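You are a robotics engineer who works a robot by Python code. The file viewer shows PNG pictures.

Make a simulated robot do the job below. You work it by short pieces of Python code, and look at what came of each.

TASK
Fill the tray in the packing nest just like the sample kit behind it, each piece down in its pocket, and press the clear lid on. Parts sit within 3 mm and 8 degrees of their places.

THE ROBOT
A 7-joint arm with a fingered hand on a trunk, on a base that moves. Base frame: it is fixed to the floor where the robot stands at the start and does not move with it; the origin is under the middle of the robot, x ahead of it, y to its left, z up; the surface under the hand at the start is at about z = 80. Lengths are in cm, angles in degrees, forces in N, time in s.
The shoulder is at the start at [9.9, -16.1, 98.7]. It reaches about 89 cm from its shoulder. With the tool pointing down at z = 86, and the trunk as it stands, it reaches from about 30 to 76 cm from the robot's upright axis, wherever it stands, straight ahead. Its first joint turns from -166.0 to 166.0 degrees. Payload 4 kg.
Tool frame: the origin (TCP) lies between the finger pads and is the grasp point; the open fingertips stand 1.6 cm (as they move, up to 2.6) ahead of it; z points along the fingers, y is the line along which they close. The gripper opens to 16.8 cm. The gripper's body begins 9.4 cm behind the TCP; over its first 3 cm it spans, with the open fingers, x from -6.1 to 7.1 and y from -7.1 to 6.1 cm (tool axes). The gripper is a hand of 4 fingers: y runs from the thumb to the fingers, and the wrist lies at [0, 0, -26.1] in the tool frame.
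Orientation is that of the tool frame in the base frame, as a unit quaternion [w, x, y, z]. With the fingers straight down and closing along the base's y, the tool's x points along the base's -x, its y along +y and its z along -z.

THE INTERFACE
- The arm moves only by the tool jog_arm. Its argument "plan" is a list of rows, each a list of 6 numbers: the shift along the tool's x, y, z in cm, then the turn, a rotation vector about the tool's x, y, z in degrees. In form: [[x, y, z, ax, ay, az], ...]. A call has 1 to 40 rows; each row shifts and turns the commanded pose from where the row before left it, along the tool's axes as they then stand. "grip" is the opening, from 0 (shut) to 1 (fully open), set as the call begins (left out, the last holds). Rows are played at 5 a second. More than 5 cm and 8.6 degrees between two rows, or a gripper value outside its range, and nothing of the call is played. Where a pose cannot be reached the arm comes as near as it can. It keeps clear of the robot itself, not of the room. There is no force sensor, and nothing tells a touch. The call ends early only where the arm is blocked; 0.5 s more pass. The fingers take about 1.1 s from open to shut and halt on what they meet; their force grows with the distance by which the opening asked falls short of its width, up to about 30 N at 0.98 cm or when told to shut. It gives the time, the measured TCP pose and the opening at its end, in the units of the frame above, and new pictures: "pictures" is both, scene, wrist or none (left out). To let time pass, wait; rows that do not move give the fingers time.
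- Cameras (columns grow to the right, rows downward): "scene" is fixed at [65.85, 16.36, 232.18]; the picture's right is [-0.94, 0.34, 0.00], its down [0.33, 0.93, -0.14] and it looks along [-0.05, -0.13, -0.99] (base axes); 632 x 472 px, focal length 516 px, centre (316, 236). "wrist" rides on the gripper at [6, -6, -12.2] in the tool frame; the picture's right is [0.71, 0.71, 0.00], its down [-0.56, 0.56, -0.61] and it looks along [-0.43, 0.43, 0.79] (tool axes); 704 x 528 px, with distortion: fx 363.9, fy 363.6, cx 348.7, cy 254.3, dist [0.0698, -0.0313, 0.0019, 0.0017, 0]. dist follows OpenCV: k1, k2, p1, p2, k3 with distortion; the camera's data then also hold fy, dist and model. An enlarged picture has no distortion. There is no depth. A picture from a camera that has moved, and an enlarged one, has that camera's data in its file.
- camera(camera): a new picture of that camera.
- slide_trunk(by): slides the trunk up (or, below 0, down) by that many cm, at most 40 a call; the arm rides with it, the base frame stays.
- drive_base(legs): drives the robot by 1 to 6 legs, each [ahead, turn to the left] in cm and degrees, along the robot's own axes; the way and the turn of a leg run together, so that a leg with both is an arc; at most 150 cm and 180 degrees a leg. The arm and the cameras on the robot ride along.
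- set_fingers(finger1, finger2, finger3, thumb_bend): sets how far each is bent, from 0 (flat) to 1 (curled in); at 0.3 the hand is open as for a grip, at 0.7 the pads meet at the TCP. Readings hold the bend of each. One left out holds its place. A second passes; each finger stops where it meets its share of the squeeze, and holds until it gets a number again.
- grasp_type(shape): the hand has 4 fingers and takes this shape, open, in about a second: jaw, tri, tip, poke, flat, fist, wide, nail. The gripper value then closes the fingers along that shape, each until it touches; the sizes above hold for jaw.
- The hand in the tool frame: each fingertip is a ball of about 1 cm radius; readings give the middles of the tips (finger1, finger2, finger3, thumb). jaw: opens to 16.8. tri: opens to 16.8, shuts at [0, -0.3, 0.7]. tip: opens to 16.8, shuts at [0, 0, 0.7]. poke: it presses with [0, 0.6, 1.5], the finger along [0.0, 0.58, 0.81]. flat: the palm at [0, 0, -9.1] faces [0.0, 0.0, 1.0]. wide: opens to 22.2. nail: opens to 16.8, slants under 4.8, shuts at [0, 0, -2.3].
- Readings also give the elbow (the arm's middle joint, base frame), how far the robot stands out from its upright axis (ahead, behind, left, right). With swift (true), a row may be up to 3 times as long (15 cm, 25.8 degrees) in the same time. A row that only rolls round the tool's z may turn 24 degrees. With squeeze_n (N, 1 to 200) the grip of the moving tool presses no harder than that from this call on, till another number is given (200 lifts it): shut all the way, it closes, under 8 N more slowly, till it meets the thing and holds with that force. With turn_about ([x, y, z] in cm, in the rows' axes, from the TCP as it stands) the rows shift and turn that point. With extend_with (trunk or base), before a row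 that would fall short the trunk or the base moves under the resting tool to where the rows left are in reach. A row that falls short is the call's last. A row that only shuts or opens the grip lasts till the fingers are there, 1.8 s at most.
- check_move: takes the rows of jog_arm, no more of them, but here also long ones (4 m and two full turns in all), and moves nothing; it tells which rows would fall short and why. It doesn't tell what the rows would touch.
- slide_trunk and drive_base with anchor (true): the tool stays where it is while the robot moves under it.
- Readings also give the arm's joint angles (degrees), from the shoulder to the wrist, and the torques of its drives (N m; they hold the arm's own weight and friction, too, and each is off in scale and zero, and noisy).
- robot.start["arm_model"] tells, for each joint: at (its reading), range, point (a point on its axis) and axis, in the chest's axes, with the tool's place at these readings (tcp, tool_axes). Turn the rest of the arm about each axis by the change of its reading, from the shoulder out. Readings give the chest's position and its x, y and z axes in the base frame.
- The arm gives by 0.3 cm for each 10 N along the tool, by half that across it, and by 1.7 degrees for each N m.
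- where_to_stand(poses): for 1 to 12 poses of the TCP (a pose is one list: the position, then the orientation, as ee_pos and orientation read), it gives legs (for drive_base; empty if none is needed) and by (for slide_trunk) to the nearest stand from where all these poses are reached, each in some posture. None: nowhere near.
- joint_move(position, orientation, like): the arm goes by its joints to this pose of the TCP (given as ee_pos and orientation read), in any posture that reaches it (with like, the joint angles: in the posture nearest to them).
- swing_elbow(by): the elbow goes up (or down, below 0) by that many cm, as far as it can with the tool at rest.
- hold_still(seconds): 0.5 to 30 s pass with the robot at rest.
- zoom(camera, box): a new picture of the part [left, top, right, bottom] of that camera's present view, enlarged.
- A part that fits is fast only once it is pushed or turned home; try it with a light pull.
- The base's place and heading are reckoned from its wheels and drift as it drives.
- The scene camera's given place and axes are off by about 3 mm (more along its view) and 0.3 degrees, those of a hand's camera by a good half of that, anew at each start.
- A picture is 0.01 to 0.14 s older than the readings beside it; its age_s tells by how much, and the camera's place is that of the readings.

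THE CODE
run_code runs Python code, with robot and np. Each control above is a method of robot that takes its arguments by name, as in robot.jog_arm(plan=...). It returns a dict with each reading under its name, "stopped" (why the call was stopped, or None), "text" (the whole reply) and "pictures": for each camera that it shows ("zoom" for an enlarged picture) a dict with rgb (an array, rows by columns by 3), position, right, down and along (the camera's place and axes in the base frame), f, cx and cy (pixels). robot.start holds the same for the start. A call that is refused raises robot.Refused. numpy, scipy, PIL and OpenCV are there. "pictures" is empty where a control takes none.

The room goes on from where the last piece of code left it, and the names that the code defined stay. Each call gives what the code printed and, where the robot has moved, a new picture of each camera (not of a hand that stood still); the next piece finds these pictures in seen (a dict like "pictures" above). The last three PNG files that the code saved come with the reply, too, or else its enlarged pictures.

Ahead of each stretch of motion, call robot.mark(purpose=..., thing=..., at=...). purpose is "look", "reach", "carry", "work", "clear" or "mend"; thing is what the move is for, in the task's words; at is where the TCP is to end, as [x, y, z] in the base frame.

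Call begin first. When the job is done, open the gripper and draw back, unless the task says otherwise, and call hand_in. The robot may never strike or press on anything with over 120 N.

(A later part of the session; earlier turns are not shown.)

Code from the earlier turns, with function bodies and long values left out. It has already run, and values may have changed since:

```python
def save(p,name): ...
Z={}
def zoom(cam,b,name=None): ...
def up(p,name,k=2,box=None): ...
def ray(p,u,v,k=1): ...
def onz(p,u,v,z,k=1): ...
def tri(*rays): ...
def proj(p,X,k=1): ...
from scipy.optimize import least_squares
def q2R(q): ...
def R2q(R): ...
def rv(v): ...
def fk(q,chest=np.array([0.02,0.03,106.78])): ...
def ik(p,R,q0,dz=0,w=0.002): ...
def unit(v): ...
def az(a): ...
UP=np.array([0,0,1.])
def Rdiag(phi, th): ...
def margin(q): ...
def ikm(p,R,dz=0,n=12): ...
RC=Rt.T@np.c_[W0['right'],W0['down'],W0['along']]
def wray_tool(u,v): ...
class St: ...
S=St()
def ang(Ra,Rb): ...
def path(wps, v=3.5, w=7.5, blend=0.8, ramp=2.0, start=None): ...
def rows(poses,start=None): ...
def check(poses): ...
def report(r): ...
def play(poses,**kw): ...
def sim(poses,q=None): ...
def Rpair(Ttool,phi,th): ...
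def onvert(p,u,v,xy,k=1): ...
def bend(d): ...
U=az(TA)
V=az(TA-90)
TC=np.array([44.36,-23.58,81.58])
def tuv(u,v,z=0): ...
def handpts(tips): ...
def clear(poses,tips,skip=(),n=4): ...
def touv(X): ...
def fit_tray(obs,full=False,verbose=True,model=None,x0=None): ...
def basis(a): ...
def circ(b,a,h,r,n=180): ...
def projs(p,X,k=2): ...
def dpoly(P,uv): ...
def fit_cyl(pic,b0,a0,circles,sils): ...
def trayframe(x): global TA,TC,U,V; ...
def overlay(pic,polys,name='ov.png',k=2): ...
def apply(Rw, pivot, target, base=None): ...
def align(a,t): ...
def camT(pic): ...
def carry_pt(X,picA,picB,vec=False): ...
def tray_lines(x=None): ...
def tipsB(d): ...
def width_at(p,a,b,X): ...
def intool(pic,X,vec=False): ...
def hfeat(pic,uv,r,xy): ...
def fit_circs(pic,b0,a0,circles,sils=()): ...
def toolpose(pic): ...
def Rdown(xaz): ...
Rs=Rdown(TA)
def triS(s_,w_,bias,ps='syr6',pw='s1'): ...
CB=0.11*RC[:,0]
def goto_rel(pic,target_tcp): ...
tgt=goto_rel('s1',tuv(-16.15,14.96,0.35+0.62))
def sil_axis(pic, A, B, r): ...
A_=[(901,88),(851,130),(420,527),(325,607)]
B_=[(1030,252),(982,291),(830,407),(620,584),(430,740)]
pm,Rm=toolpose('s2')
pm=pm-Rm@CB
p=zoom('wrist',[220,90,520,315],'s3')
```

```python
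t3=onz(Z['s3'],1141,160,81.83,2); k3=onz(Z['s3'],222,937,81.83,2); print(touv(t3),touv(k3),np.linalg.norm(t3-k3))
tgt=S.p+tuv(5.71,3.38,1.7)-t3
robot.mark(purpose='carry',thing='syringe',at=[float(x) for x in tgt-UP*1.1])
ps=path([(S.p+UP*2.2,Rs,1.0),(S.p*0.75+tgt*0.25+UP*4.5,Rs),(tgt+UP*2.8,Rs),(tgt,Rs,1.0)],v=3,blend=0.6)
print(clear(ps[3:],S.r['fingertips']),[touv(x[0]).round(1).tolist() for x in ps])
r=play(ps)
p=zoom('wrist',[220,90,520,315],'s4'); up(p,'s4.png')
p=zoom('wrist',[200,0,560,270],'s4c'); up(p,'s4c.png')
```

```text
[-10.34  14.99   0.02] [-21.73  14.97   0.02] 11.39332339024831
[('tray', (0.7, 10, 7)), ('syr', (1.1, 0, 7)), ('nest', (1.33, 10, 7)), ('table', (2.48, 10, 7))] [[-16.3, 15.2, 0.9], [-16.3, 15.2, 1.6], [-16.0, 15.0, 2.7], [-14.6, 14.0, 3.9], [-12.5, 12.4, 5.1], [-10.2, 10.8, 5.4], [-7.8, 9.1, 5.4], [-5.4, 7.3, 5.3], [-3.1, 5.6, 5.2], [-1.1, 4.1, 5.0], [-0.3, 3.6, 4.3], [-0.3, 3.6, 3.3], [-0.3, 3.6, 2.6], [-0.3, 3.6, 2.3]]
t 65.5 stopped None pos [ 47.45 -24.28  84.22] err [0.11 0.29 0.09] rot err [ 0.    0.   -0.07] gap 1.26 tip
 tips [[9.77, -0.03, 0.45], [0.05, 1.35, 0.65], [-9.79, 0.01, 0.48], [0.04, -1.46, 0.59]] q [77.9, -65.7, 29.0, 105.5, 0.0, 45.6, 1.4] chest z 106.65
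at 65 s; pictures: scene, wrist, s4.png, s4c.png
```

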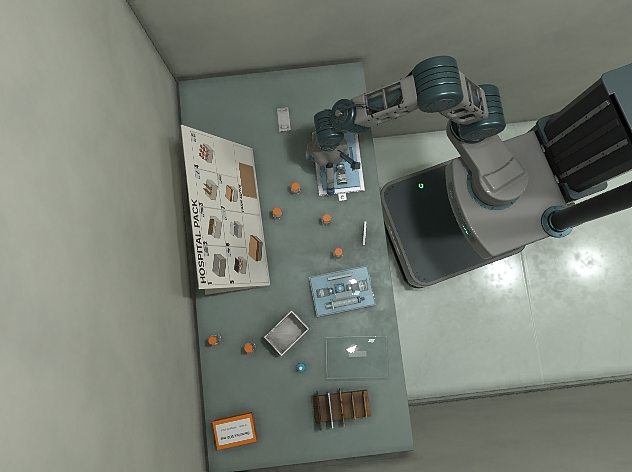

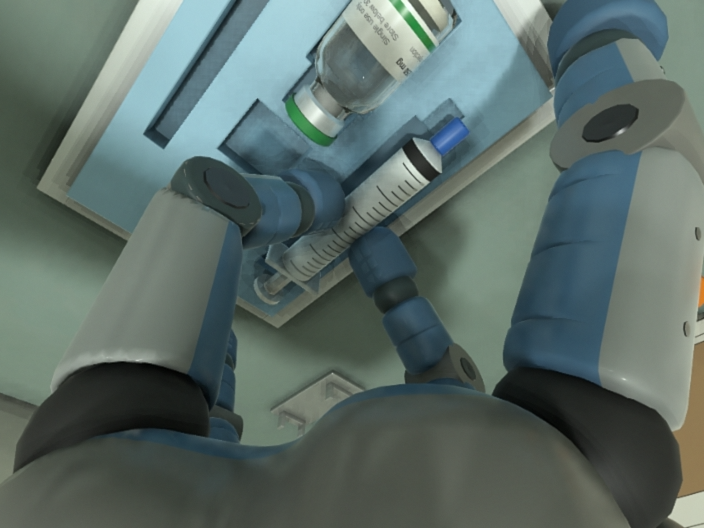

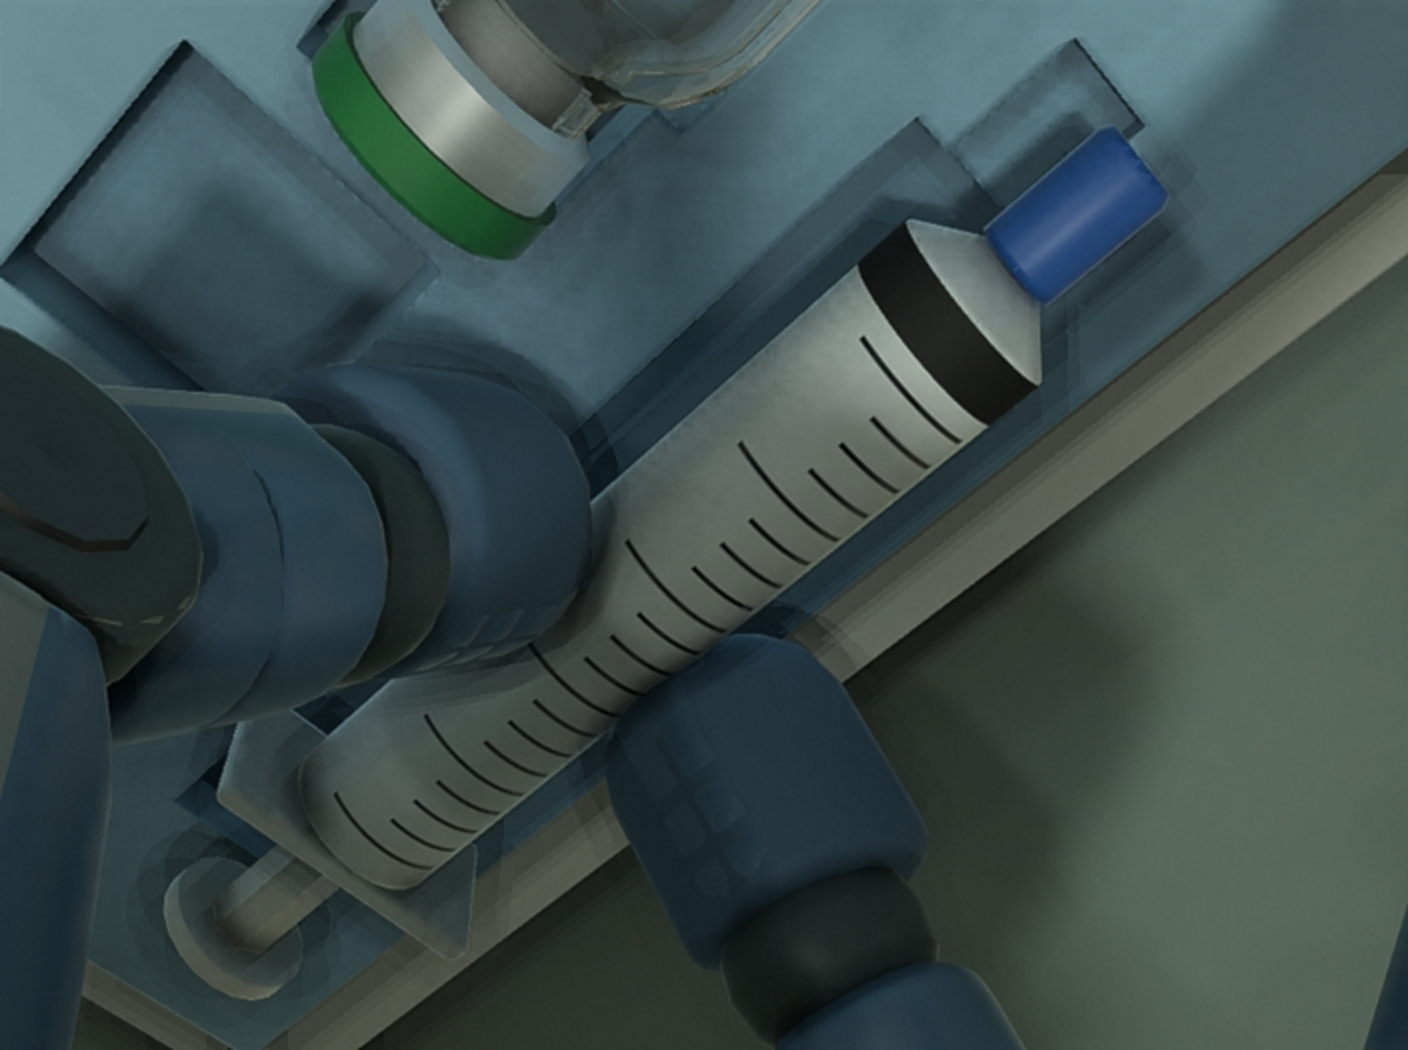

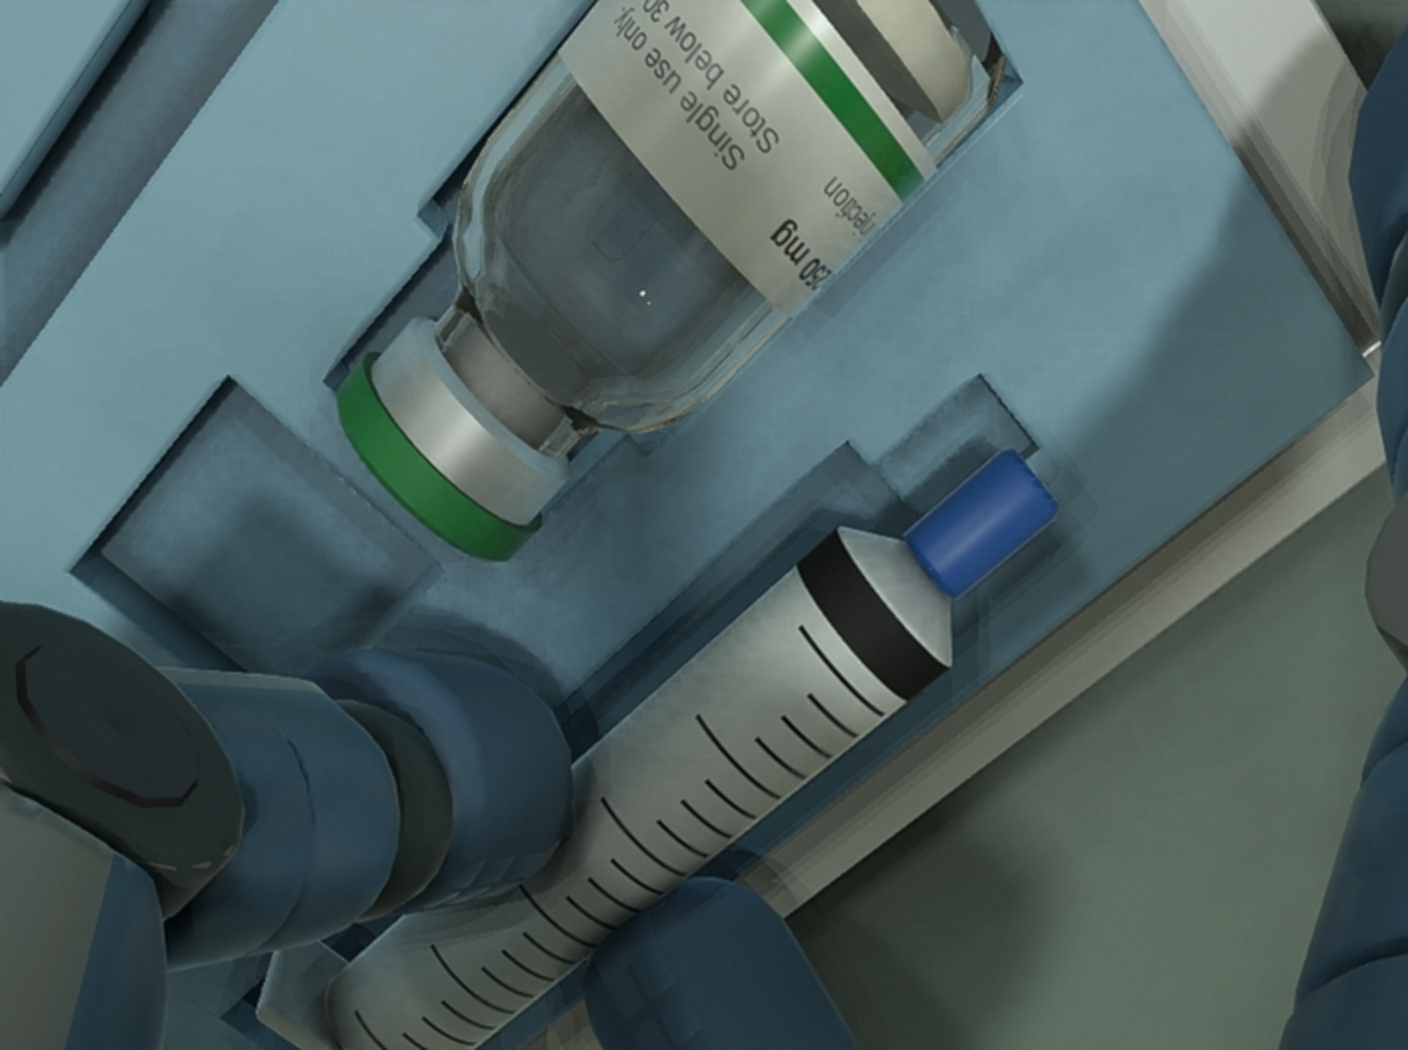

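```python
obss=[('s4',dict(a3=(185,40),a4=(437,270),s6=(917,117),s4=(1076,39),s3=(1143,125),s2=(174,801))),
('s4c',dict(a3=(229,375),a4=(441,570),a2=(69,570),g_nr=(323,382),g_sr=(417,214),g_sl=(648,454),gl=(1023,82),tlb=(1373,374),s2=(219,1016)))]
xs,res=fit_tray(obss); print(res.reshape(-1,2).round(0).tolist()); fit_tray(obss,True); trayframe(xs)
def syr_now(pic):
    out=[]
    for X,uv in ((t3,(1141,160)),(k3,(222,937))): out.append(touv(carry_pt(X,'s3',pic)))
    return out
print(syr_now('s4'))
pm,Rm=toolpose('s4'); print('tips',[touv(pm+Rm@np.array(t)) for t in S.r['fingertips']])
overlay('s4',tray_lines())
```

```text
fit [ 43.83 -23.48  81.85  76.23] rms 2.03 max 4.5
[[-1.0, -1.0], [3.0, 3.0], [0.0, -1.0], [-2.0, -3.0], [1.0, 0.0], [1.0, -3.0], [-1.0, -0.0], [3.0, 2.0], [-0.0, 1.0], [0.0, -0.0], [-2.0, -4.0], [-1.0, -1.0], [-3.0, 1.0], [2.0, 5.0], [1.0, -1.0]]
fit [ 43.83 -23.47  81.87  76.15  -0.18   0.39] rms 1.93 max 4.2
[array([5.68, 3.38, 1.6 ]), array([-5.71,  3.4 ,  1.6 ])]
tips [array([9.66, 3.45, 1.94]), array([-0.05,  4.84,  1.73]), array([-9.9 ,  3.51,  1.89]), array([-0.07,  2.03,  1.8 ])]
at 65 s; pictures: ov.png
```

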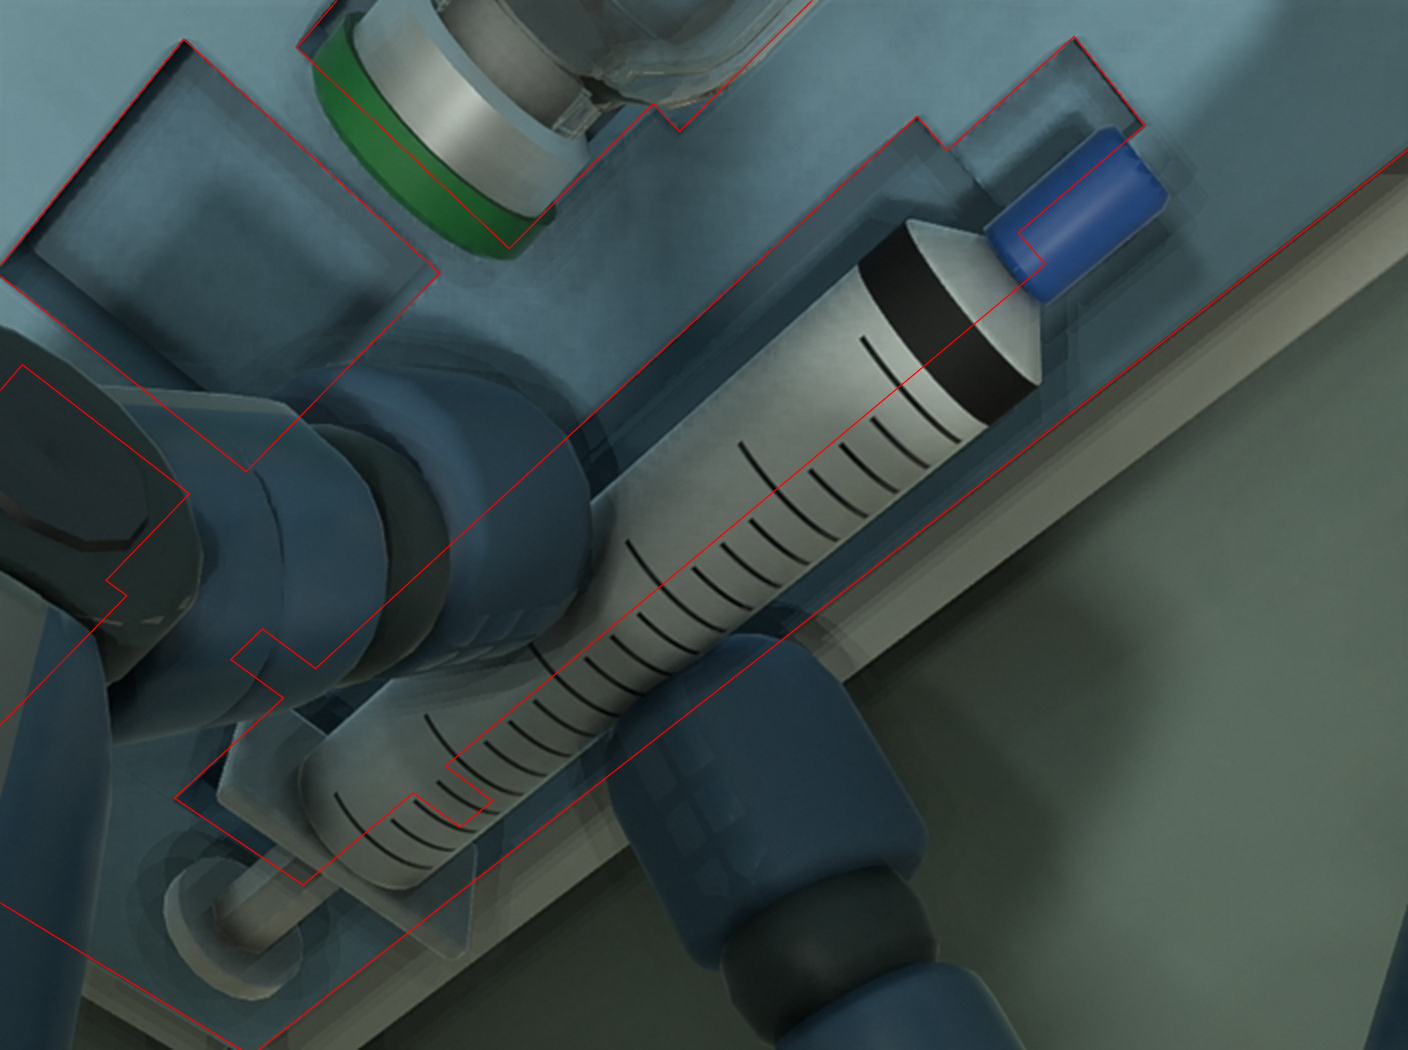

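```python
r=play(path([(S.p-UP*0.85+U*0.02,Rs)],v=0.35))
p=zoom('wrist',[220,90,520,315],'s5'); up(p,'s5.png')
p=zoom('wrist',[200,0,560,270],'s5c'); up(p,'s5c.png')
```

```text
t 66.9 stopped None pos [ 47.44 -24.3   83.55] err [0.09 0.25 0.27] rot err [ 0.    0.   -0.07] gap 1.18 tip
 tips [[10.32, 0.01, 0.16], [-0.08, 1.42, 0.77], [-10.33, -0.09, 0.29], [0.01, -1.55, 0.58]] q [77.8, -65.7, 29.8, 105.7, 0.1, 44.4, 1.5] chest z 106.65
at 67 s; pictures: scene, wrist, s5.png, s5c.png
```

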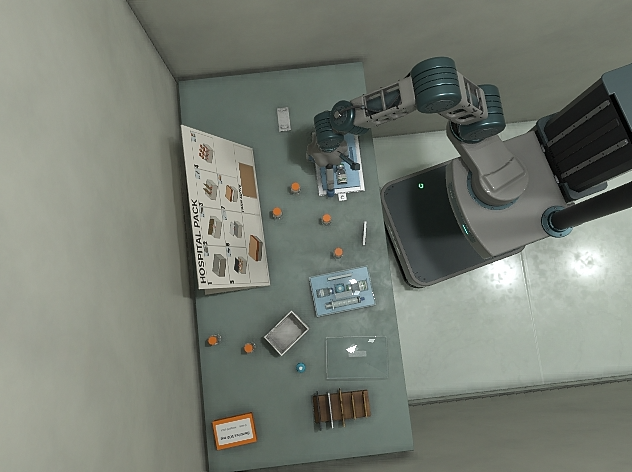

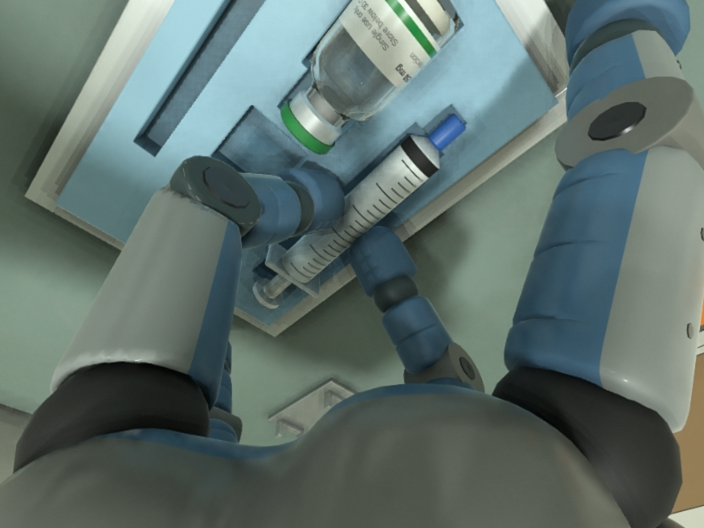

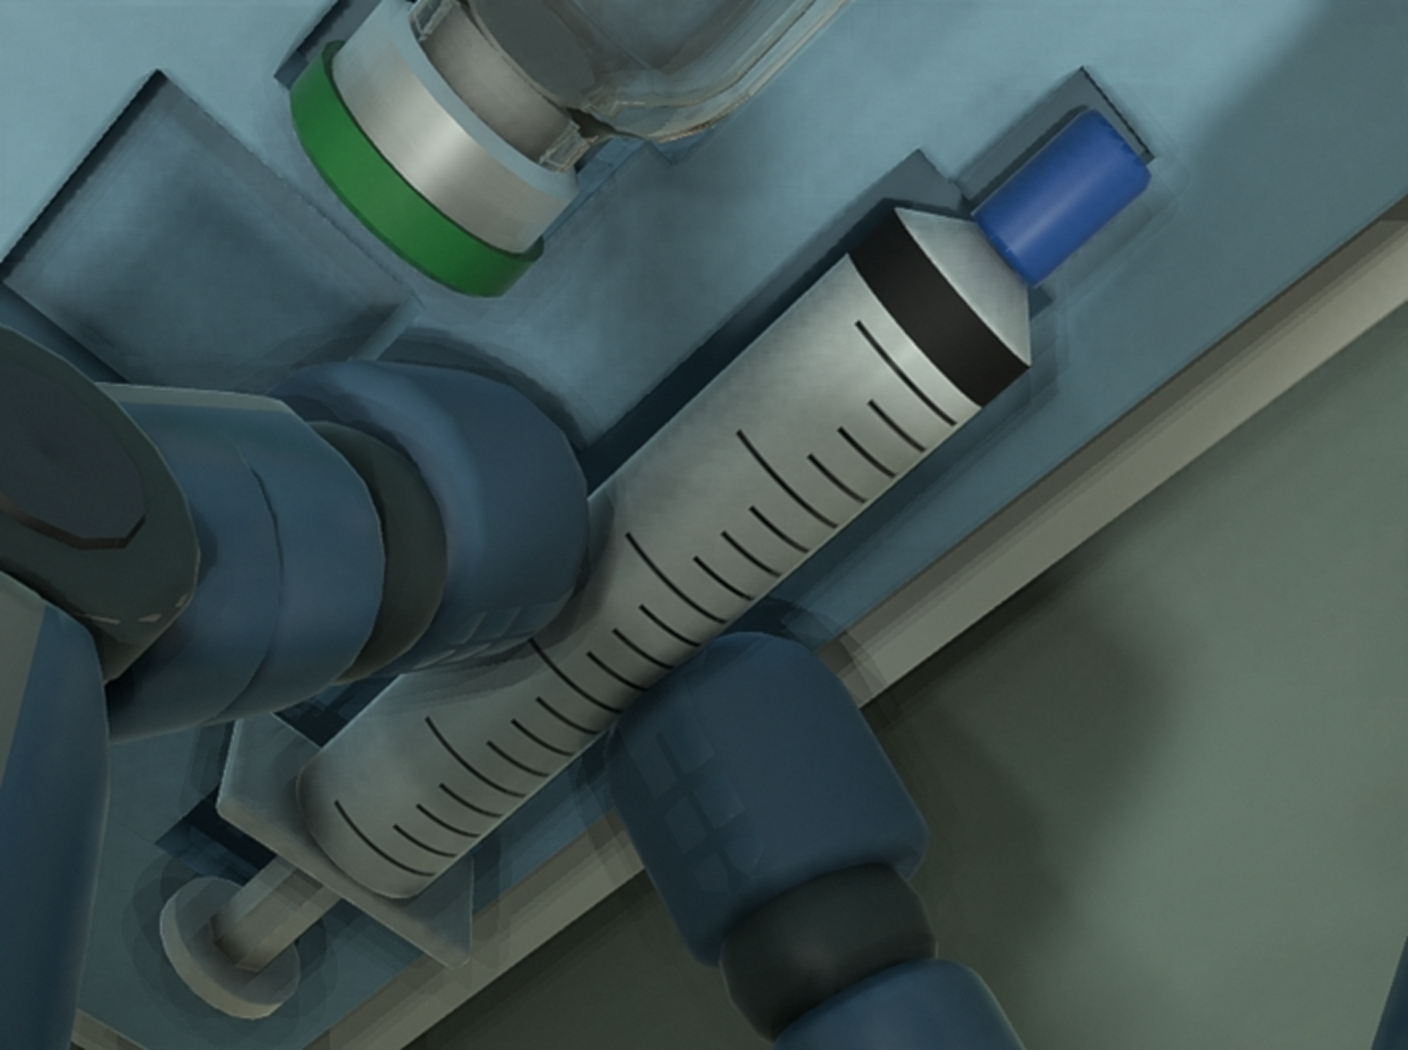

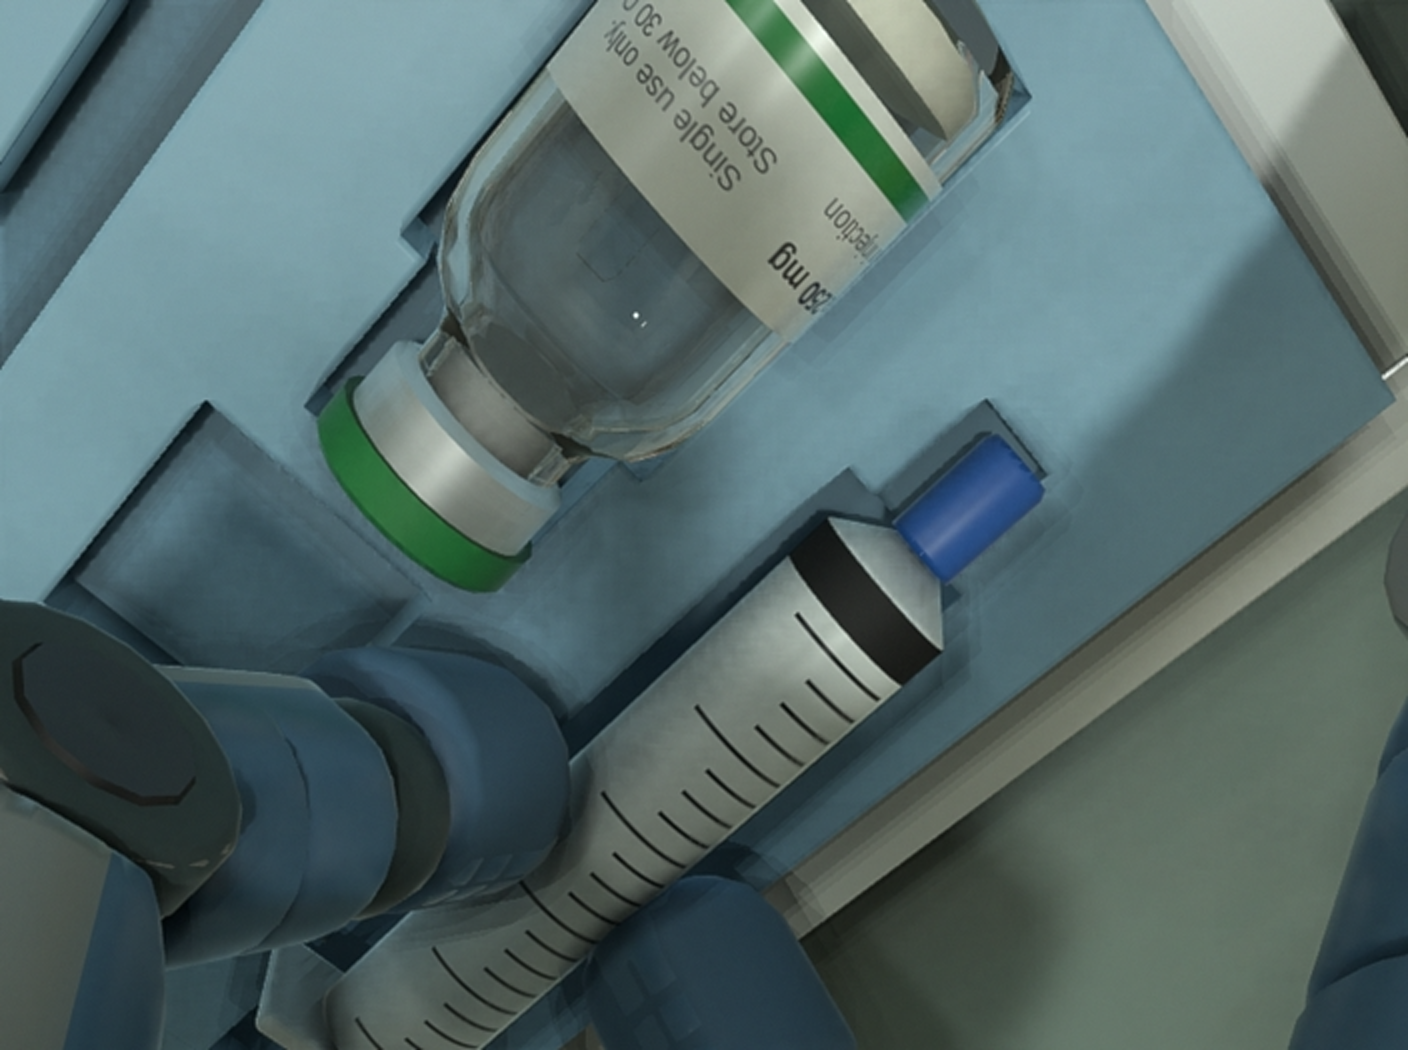

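```python
obss=[('s5',dict(a3=(158,69),a4=(423,305),s6=(919,149),s4=(1084,66),s3=(1154,159),s2=(154,843),s5=(1055,303))),
('s5c',dict(a3=(206,400),a4=(430,598),a2=(44,601),g_nr=(304,407),g_sr=(399,233),g_sl=(640,481),gl=(1032,97),tlb=(1396,398)))]
xs,res=fit_tray(obss); trayframe(xs)
x,a=sil_axis('s5',[(895,208),(847,255),(600,490),(390,684)],[(1031,366),(981,406),(750,600),(425,884)],0.84); a*=np.sign(a@U); print(touv(x+a*((TC-x)@U)),a@V,a[2])
def on_axis(pic,uv,x,a): return tri(ray(Z[pic],*uv,2),(x,a))
for n,uv in dict(tip=(1122,139),disc=(222,955)).items(): X,e_=on_axis('s5',uv,x,a); print(n,touv(X),e_)
p=zoom('wrist',[235,225,345,310],'s5z'); overlay('s5z',tray_lines(),'ov.png')
```

```text
fit [ 43.92 -23.55  81.74  76.28] rms 2.08 max 5.2
[0.   3.55 0.53] -0.018564346073723148 -0.029238267445260452
tip [5.74 3.43 0.35] [0.01, 0.01]
disc [-6.03  3.67  0.71] [0.01, 0.01]
at 67 s; pictures: s5z.png, ov.png
```

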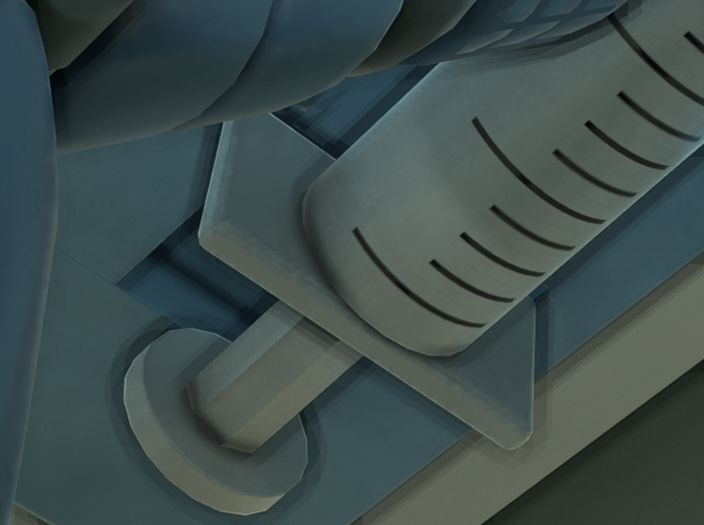

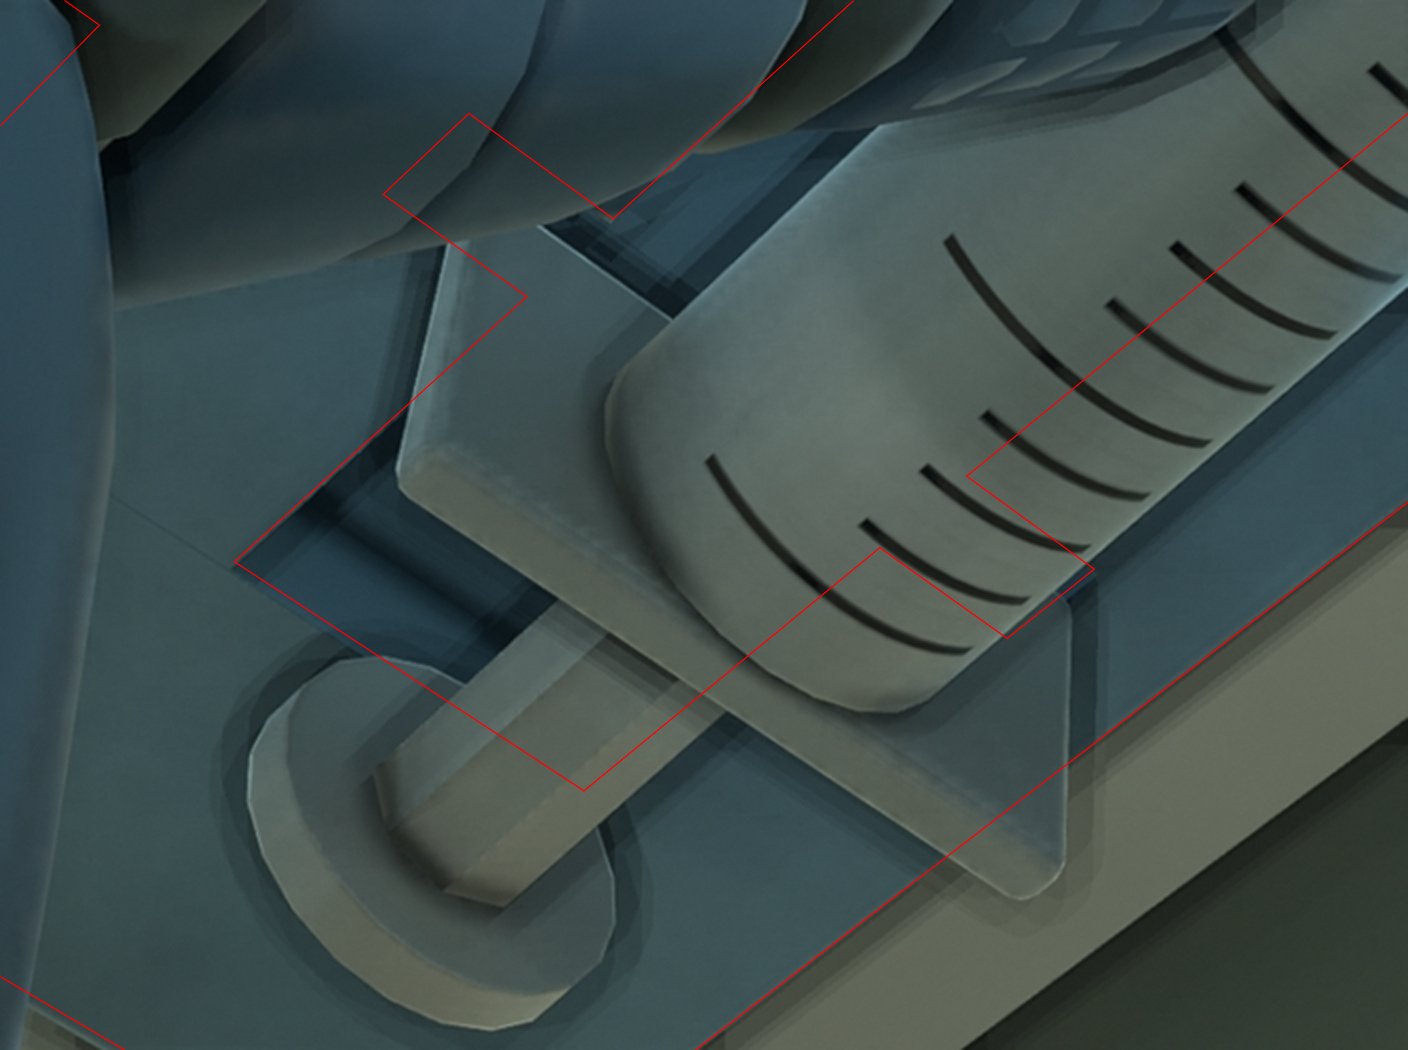

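```python
def fit_syr(L,obs,b0,a0,verbose=True):
    e1,e2=basis(a0)
    pose=lambda x:(b0+x[:3],unit(a0+e1*x[3]+e2*x[4]))
    def f(x):
        b,a=pose(x); rb,rd,td,rt=x[5:9]; o=[]
        for pic,kind,pts in obs:
            p=Z[pic]; sc=1900/2/p['f']*2
            if kind in('barrel','tipside'):
                for q in pts:
                    oo,d=ray(p,*q,2); n=unit(np.cross(d,a)); o.append((abs((b-oo)@n)-(rb if kind=='barrel' else rt))*130)
            else:
                h,rr=dict(back=(0,rd),front=(td,rd),end=(L,rt-0.05))[kind]
                P=projs(p,circ(b,a,h,rr)); o+=[dpoly(P,np.array(q,float))*sc/2 for q in pts]
        return np.array(o+[(td-0.25)*5,(rd-0.78)*5,(rb-0.84)*5,(rt-0.42)*5])
    s=least_squares(f,np.r_[np.zeros(5),0.84,0.78,0.25,0.42],x_scale=[1,1,1,.2,.2,.1,.1,.1,.1])
    b,a=pose(s.x)
    if verbose: print('L',L,'dims',s.x[5:].round(3),'rms',np.sqrt(np.mean(s.fun**2)).round(2),'back',touv(b),'tip',touv(b+a*L))
    return b,a
ob=[('s5','barrel',[(895,208),(847,255),(600,490),(1031,366),(981,406),(750,600)]),('s5z','barrel',[(870,133),(680,312),(1400,287),(940,692)]),
('s5','tipside',[(975,213),(1070,121),(1038,284),(1142,194)]),('s5','end',[(1093,108),(1122,139),(1150,170)]),
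('s5z','back',[(248,790),(262,868),(330,965),(420,1020),(490,1030)]),('s5z','front',[(288,740),(310,830),(380,930),(460,985),(530,993),(615,890),(385,656)])]
for L_ in (11.4,11.5,11.6): bs,as_=fit_syr(L_,ob,tuv(-5.8,3.5,0.85),unit(U-0.03*UP))
p=zoom('scene',[318,290,368,320],'kitsyr'); up(p,'kitsyr.png')
```

```text
L 11.4 dims [0.83 0.79 0.27 0.39] rms 1.53 back [-5.65  3.49  1.12] tip [5.74 3.36 0.54]
L 11.5 dims [0.84 0.79 0.28 0.39] rms 1.54 back [-5.75  3.55  1.01] tip [5.73 3.41 0.42]
L 11.6 dims [0.84 0.8  0.28 0.4 ] rms 1.54 back [-5.85  3.6   0.89] tip [5.73 3.47 0.3 ]
at 67 s; pictures: kitsyr.png
```

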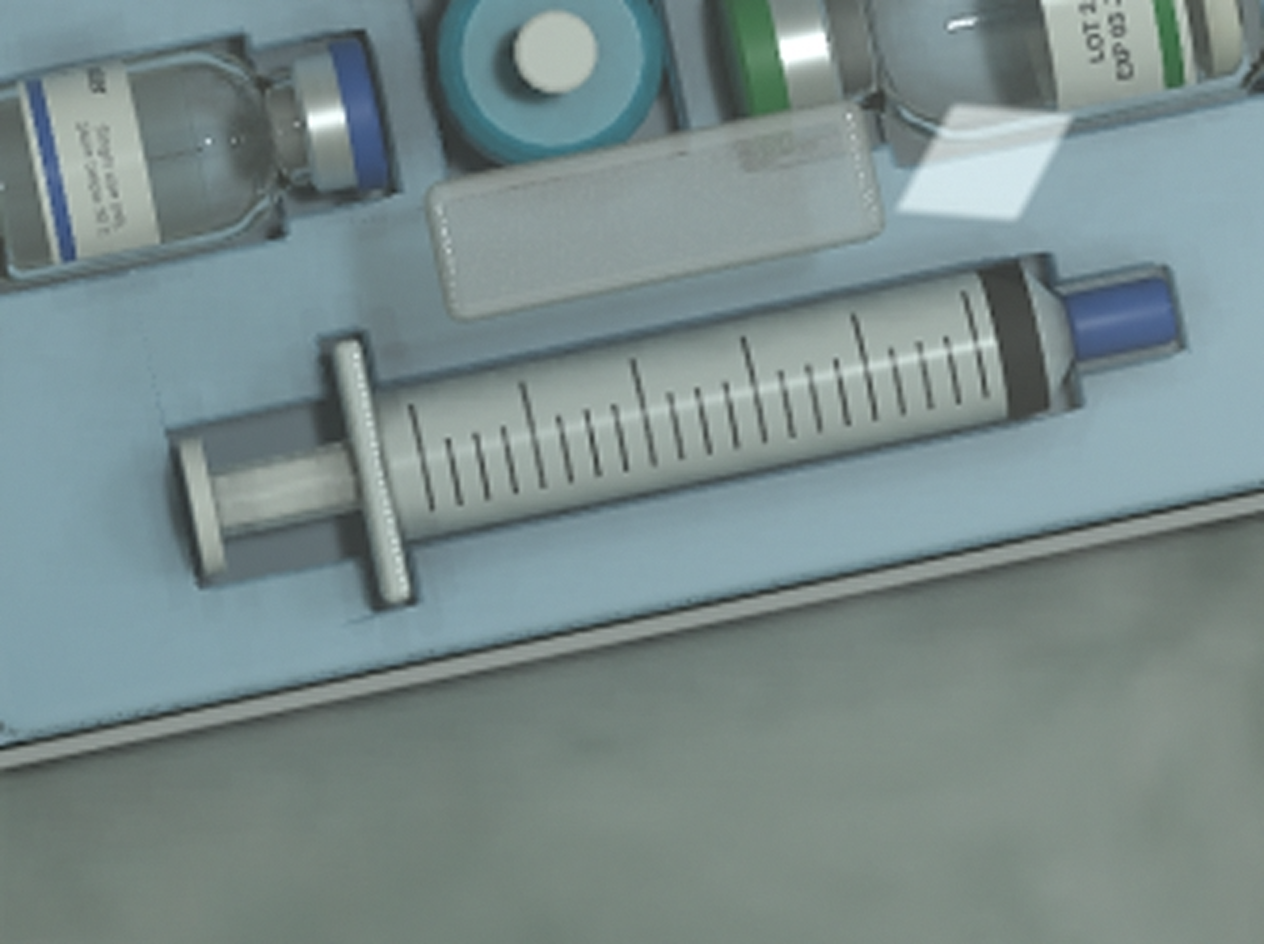

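```python
robot.mark(purpose='carry',thing='syringe',at=[float(x) for x in S.p-V*0.15])
p0=S.p.copy()
r=play([(p0+UP*0.2-V*0.03,Rs),(p0+UP*0.25-V*0.15+U*0.02,Rs),(p0+UP*0.12-V*0.16+U*0.02,Rs),(p0-V*0.16+U*0.02,Rs)])
p=zoom('wrist',[220,90,520,315],'s6'); up(p,'s6.png')
p=zoom('wrist',[200,0,560,270],'s6c'); up(p,'s6c.png')
p=zoom('wrist',[235,225,345,310],'s6z'); up(p,'s6z.png')
```

```text
t 68.1 stopped None pos [ 47.32 -24.31  83.62] err [0.13 0.18 0.34] rot err [ 0.    0.   -0.07] gap 1.22 tip
 tips [[10.89, 0.03, -0.14], [-0.02, 1.48, 0.65], [-10.96, 0.04, -0.08], [0.01, -1.55, 0.58]] q [77.8, -65.7, 29.7, 106.0, 0.0, 44.3, 1.5] chest z 106.65
at 68 s; pictures: scene, wrist, s6.png, s6c.png, s6z.png
```

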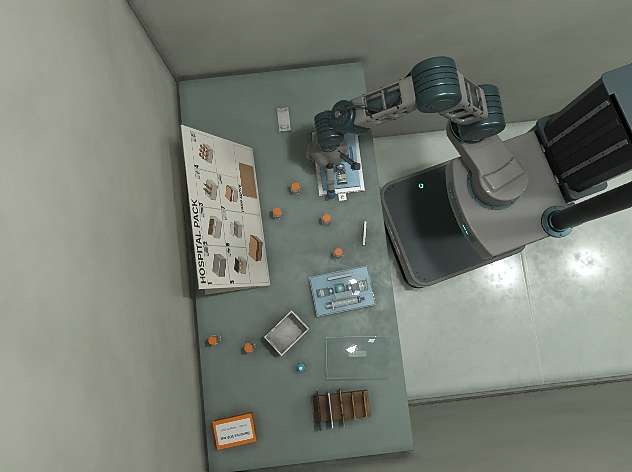

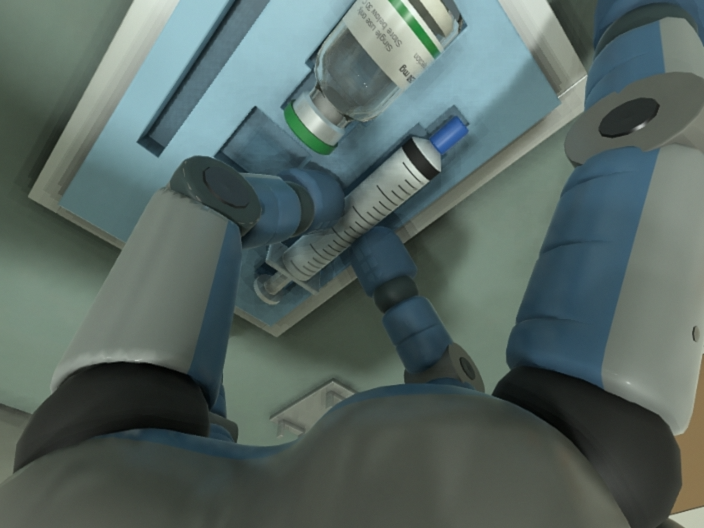

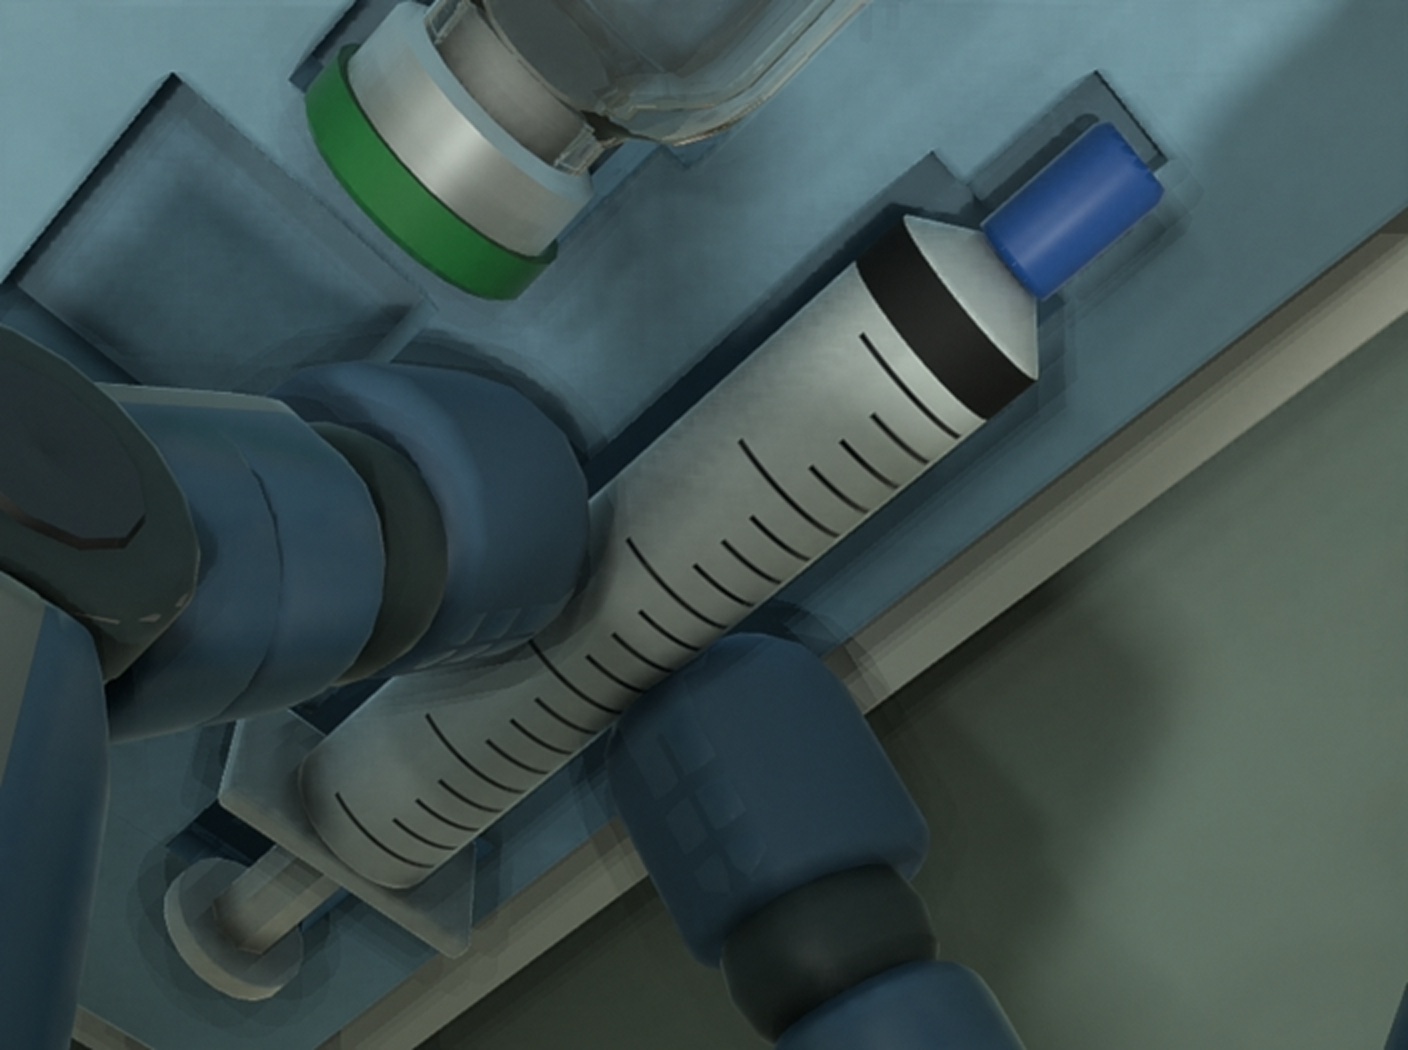

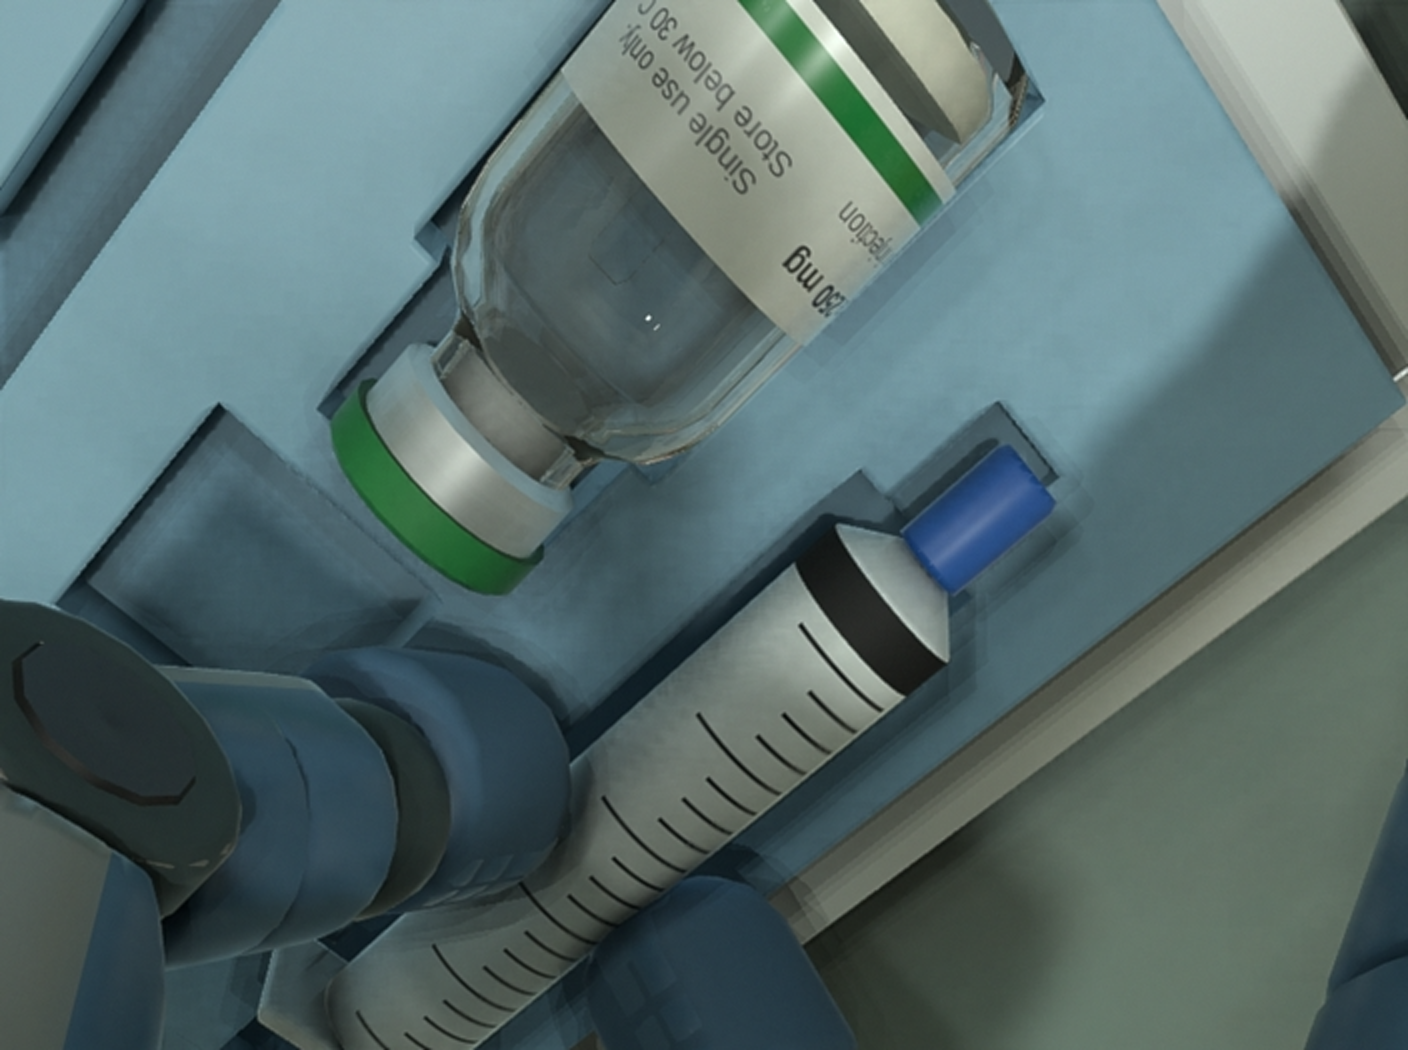

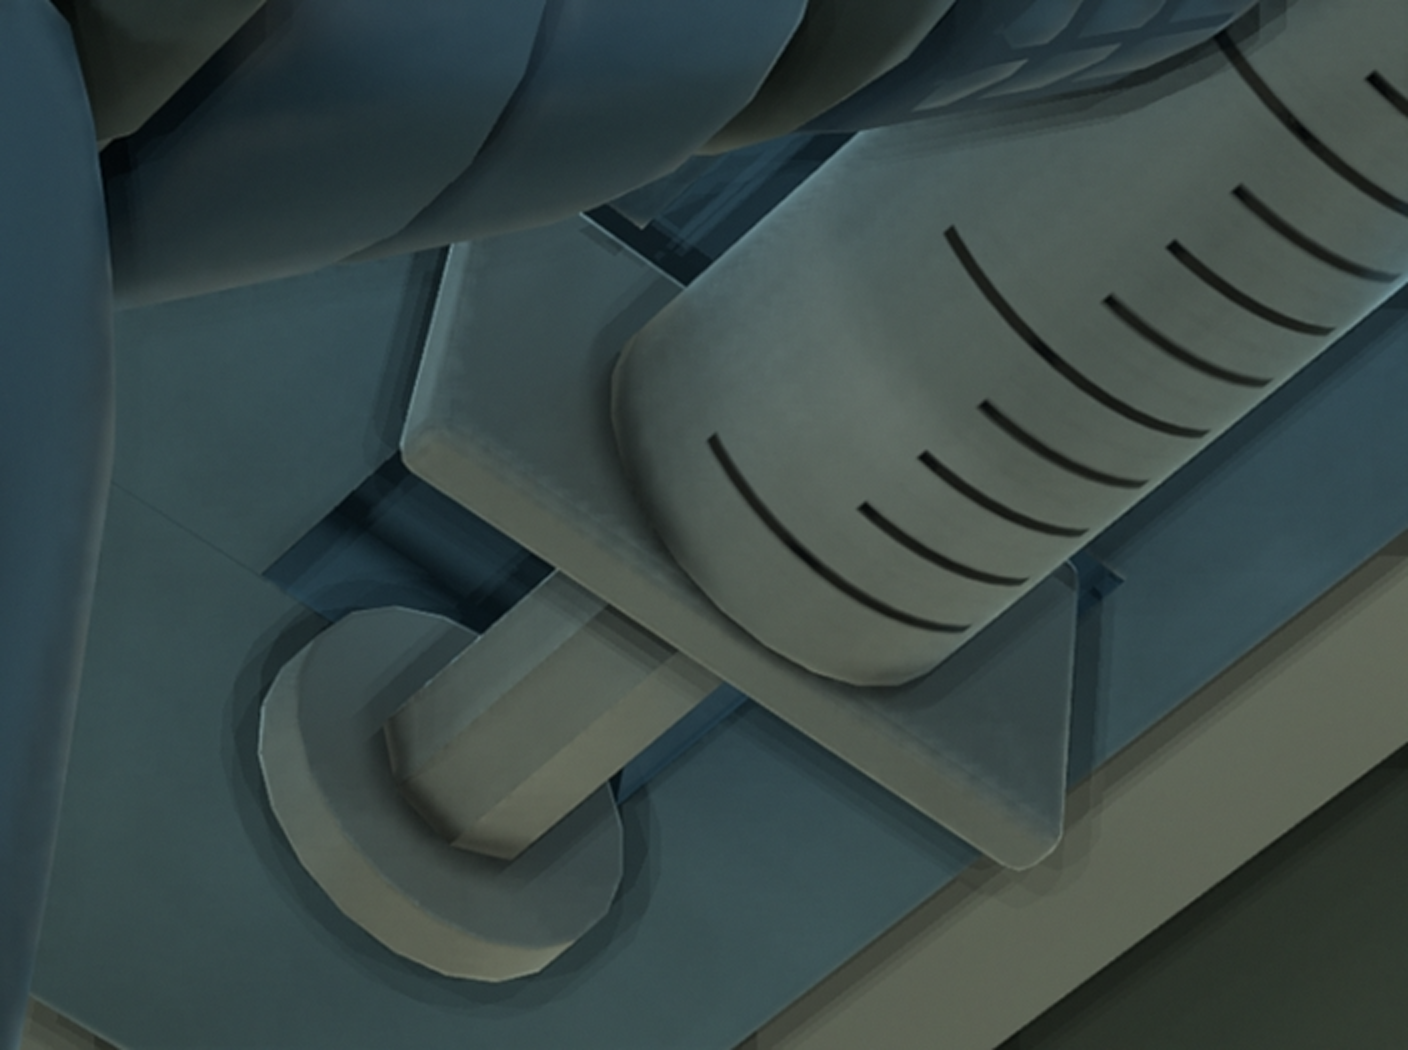

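```python
obss=[('s6',dict(a3=(174,72),a4=(437,307),s6=(933,151),s4=(1097,70),s3=(1167,162))),('s6z',dict(s2=(262,577),fl2=(1126,578))),
('s6c',dict(a3=(219,402),a4=(442,600),a2=(57,602),g_nr=(317,409),g_sr=(413,236),g_sl=(652,484),gl=(1045,100),tlb=(1405,402)))]
xs,res=fit_tray(obss); trayframe(xs)
ob=[('s6','barrel',[(905,215),(856,264),(600,490),(1037,378),(986,419),(750,608)]),('s6z','barrel',[(852,137),(690,284),(1400,282),(935,668)]),
('s6','tipside',[(984,224),(1083,134),(1046,297),(1153,207)]),('s6','end',[(1107,122),(1136,153),(1162,186)]),
('s6z','back',[(259,740),(274,820),(340,915),(430,971),(497,982)]),('s6z','front',[(298,695),(320,782),(390,882),(468,937),(540,946),(622,835),(398,606)])]
for L_ in (11.45,11.5,11.55): bs,as_=fit_syr(L_,ob,tuv(-5.8,3.4,0.8),unit(U-0.01*UP))
pm,Rm=toolpose('s6'); print('tips',[touv(pm+Rm@np.array(t)) for t in S.r['fingertips']])
```

```text
fit [ 43.97 -23.41  81.79  76.41] rms 2.6 max 6.0
L 11.45 dims [0.84 0.79 0.27 0.39] rms 1.11 back [-5.77  3.41  0.75] tip [5.68 3.39 0.62]
L 11.5 dims [0.85 0.8  0.27 0.39] rms 1.1 back [-5.82  3.43  0.7 ] tip [5.68 3.49 0.38]
L 11.55 dims [0.85 0.81 0.27 0.4 ] rms 1.1 back [-5.87  3.46  0.64] tip [5.68 3.52 0.32]
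tips [array([10.8 ,  3.45,  1.82]), array([-0.11,  4.9 ,  1.03]), array([-11.05,   3.45,   1.76]), array([-0.08,  1.87,  1.1 ])]
at 68 s; pictures: none, as the robot has not moved
```

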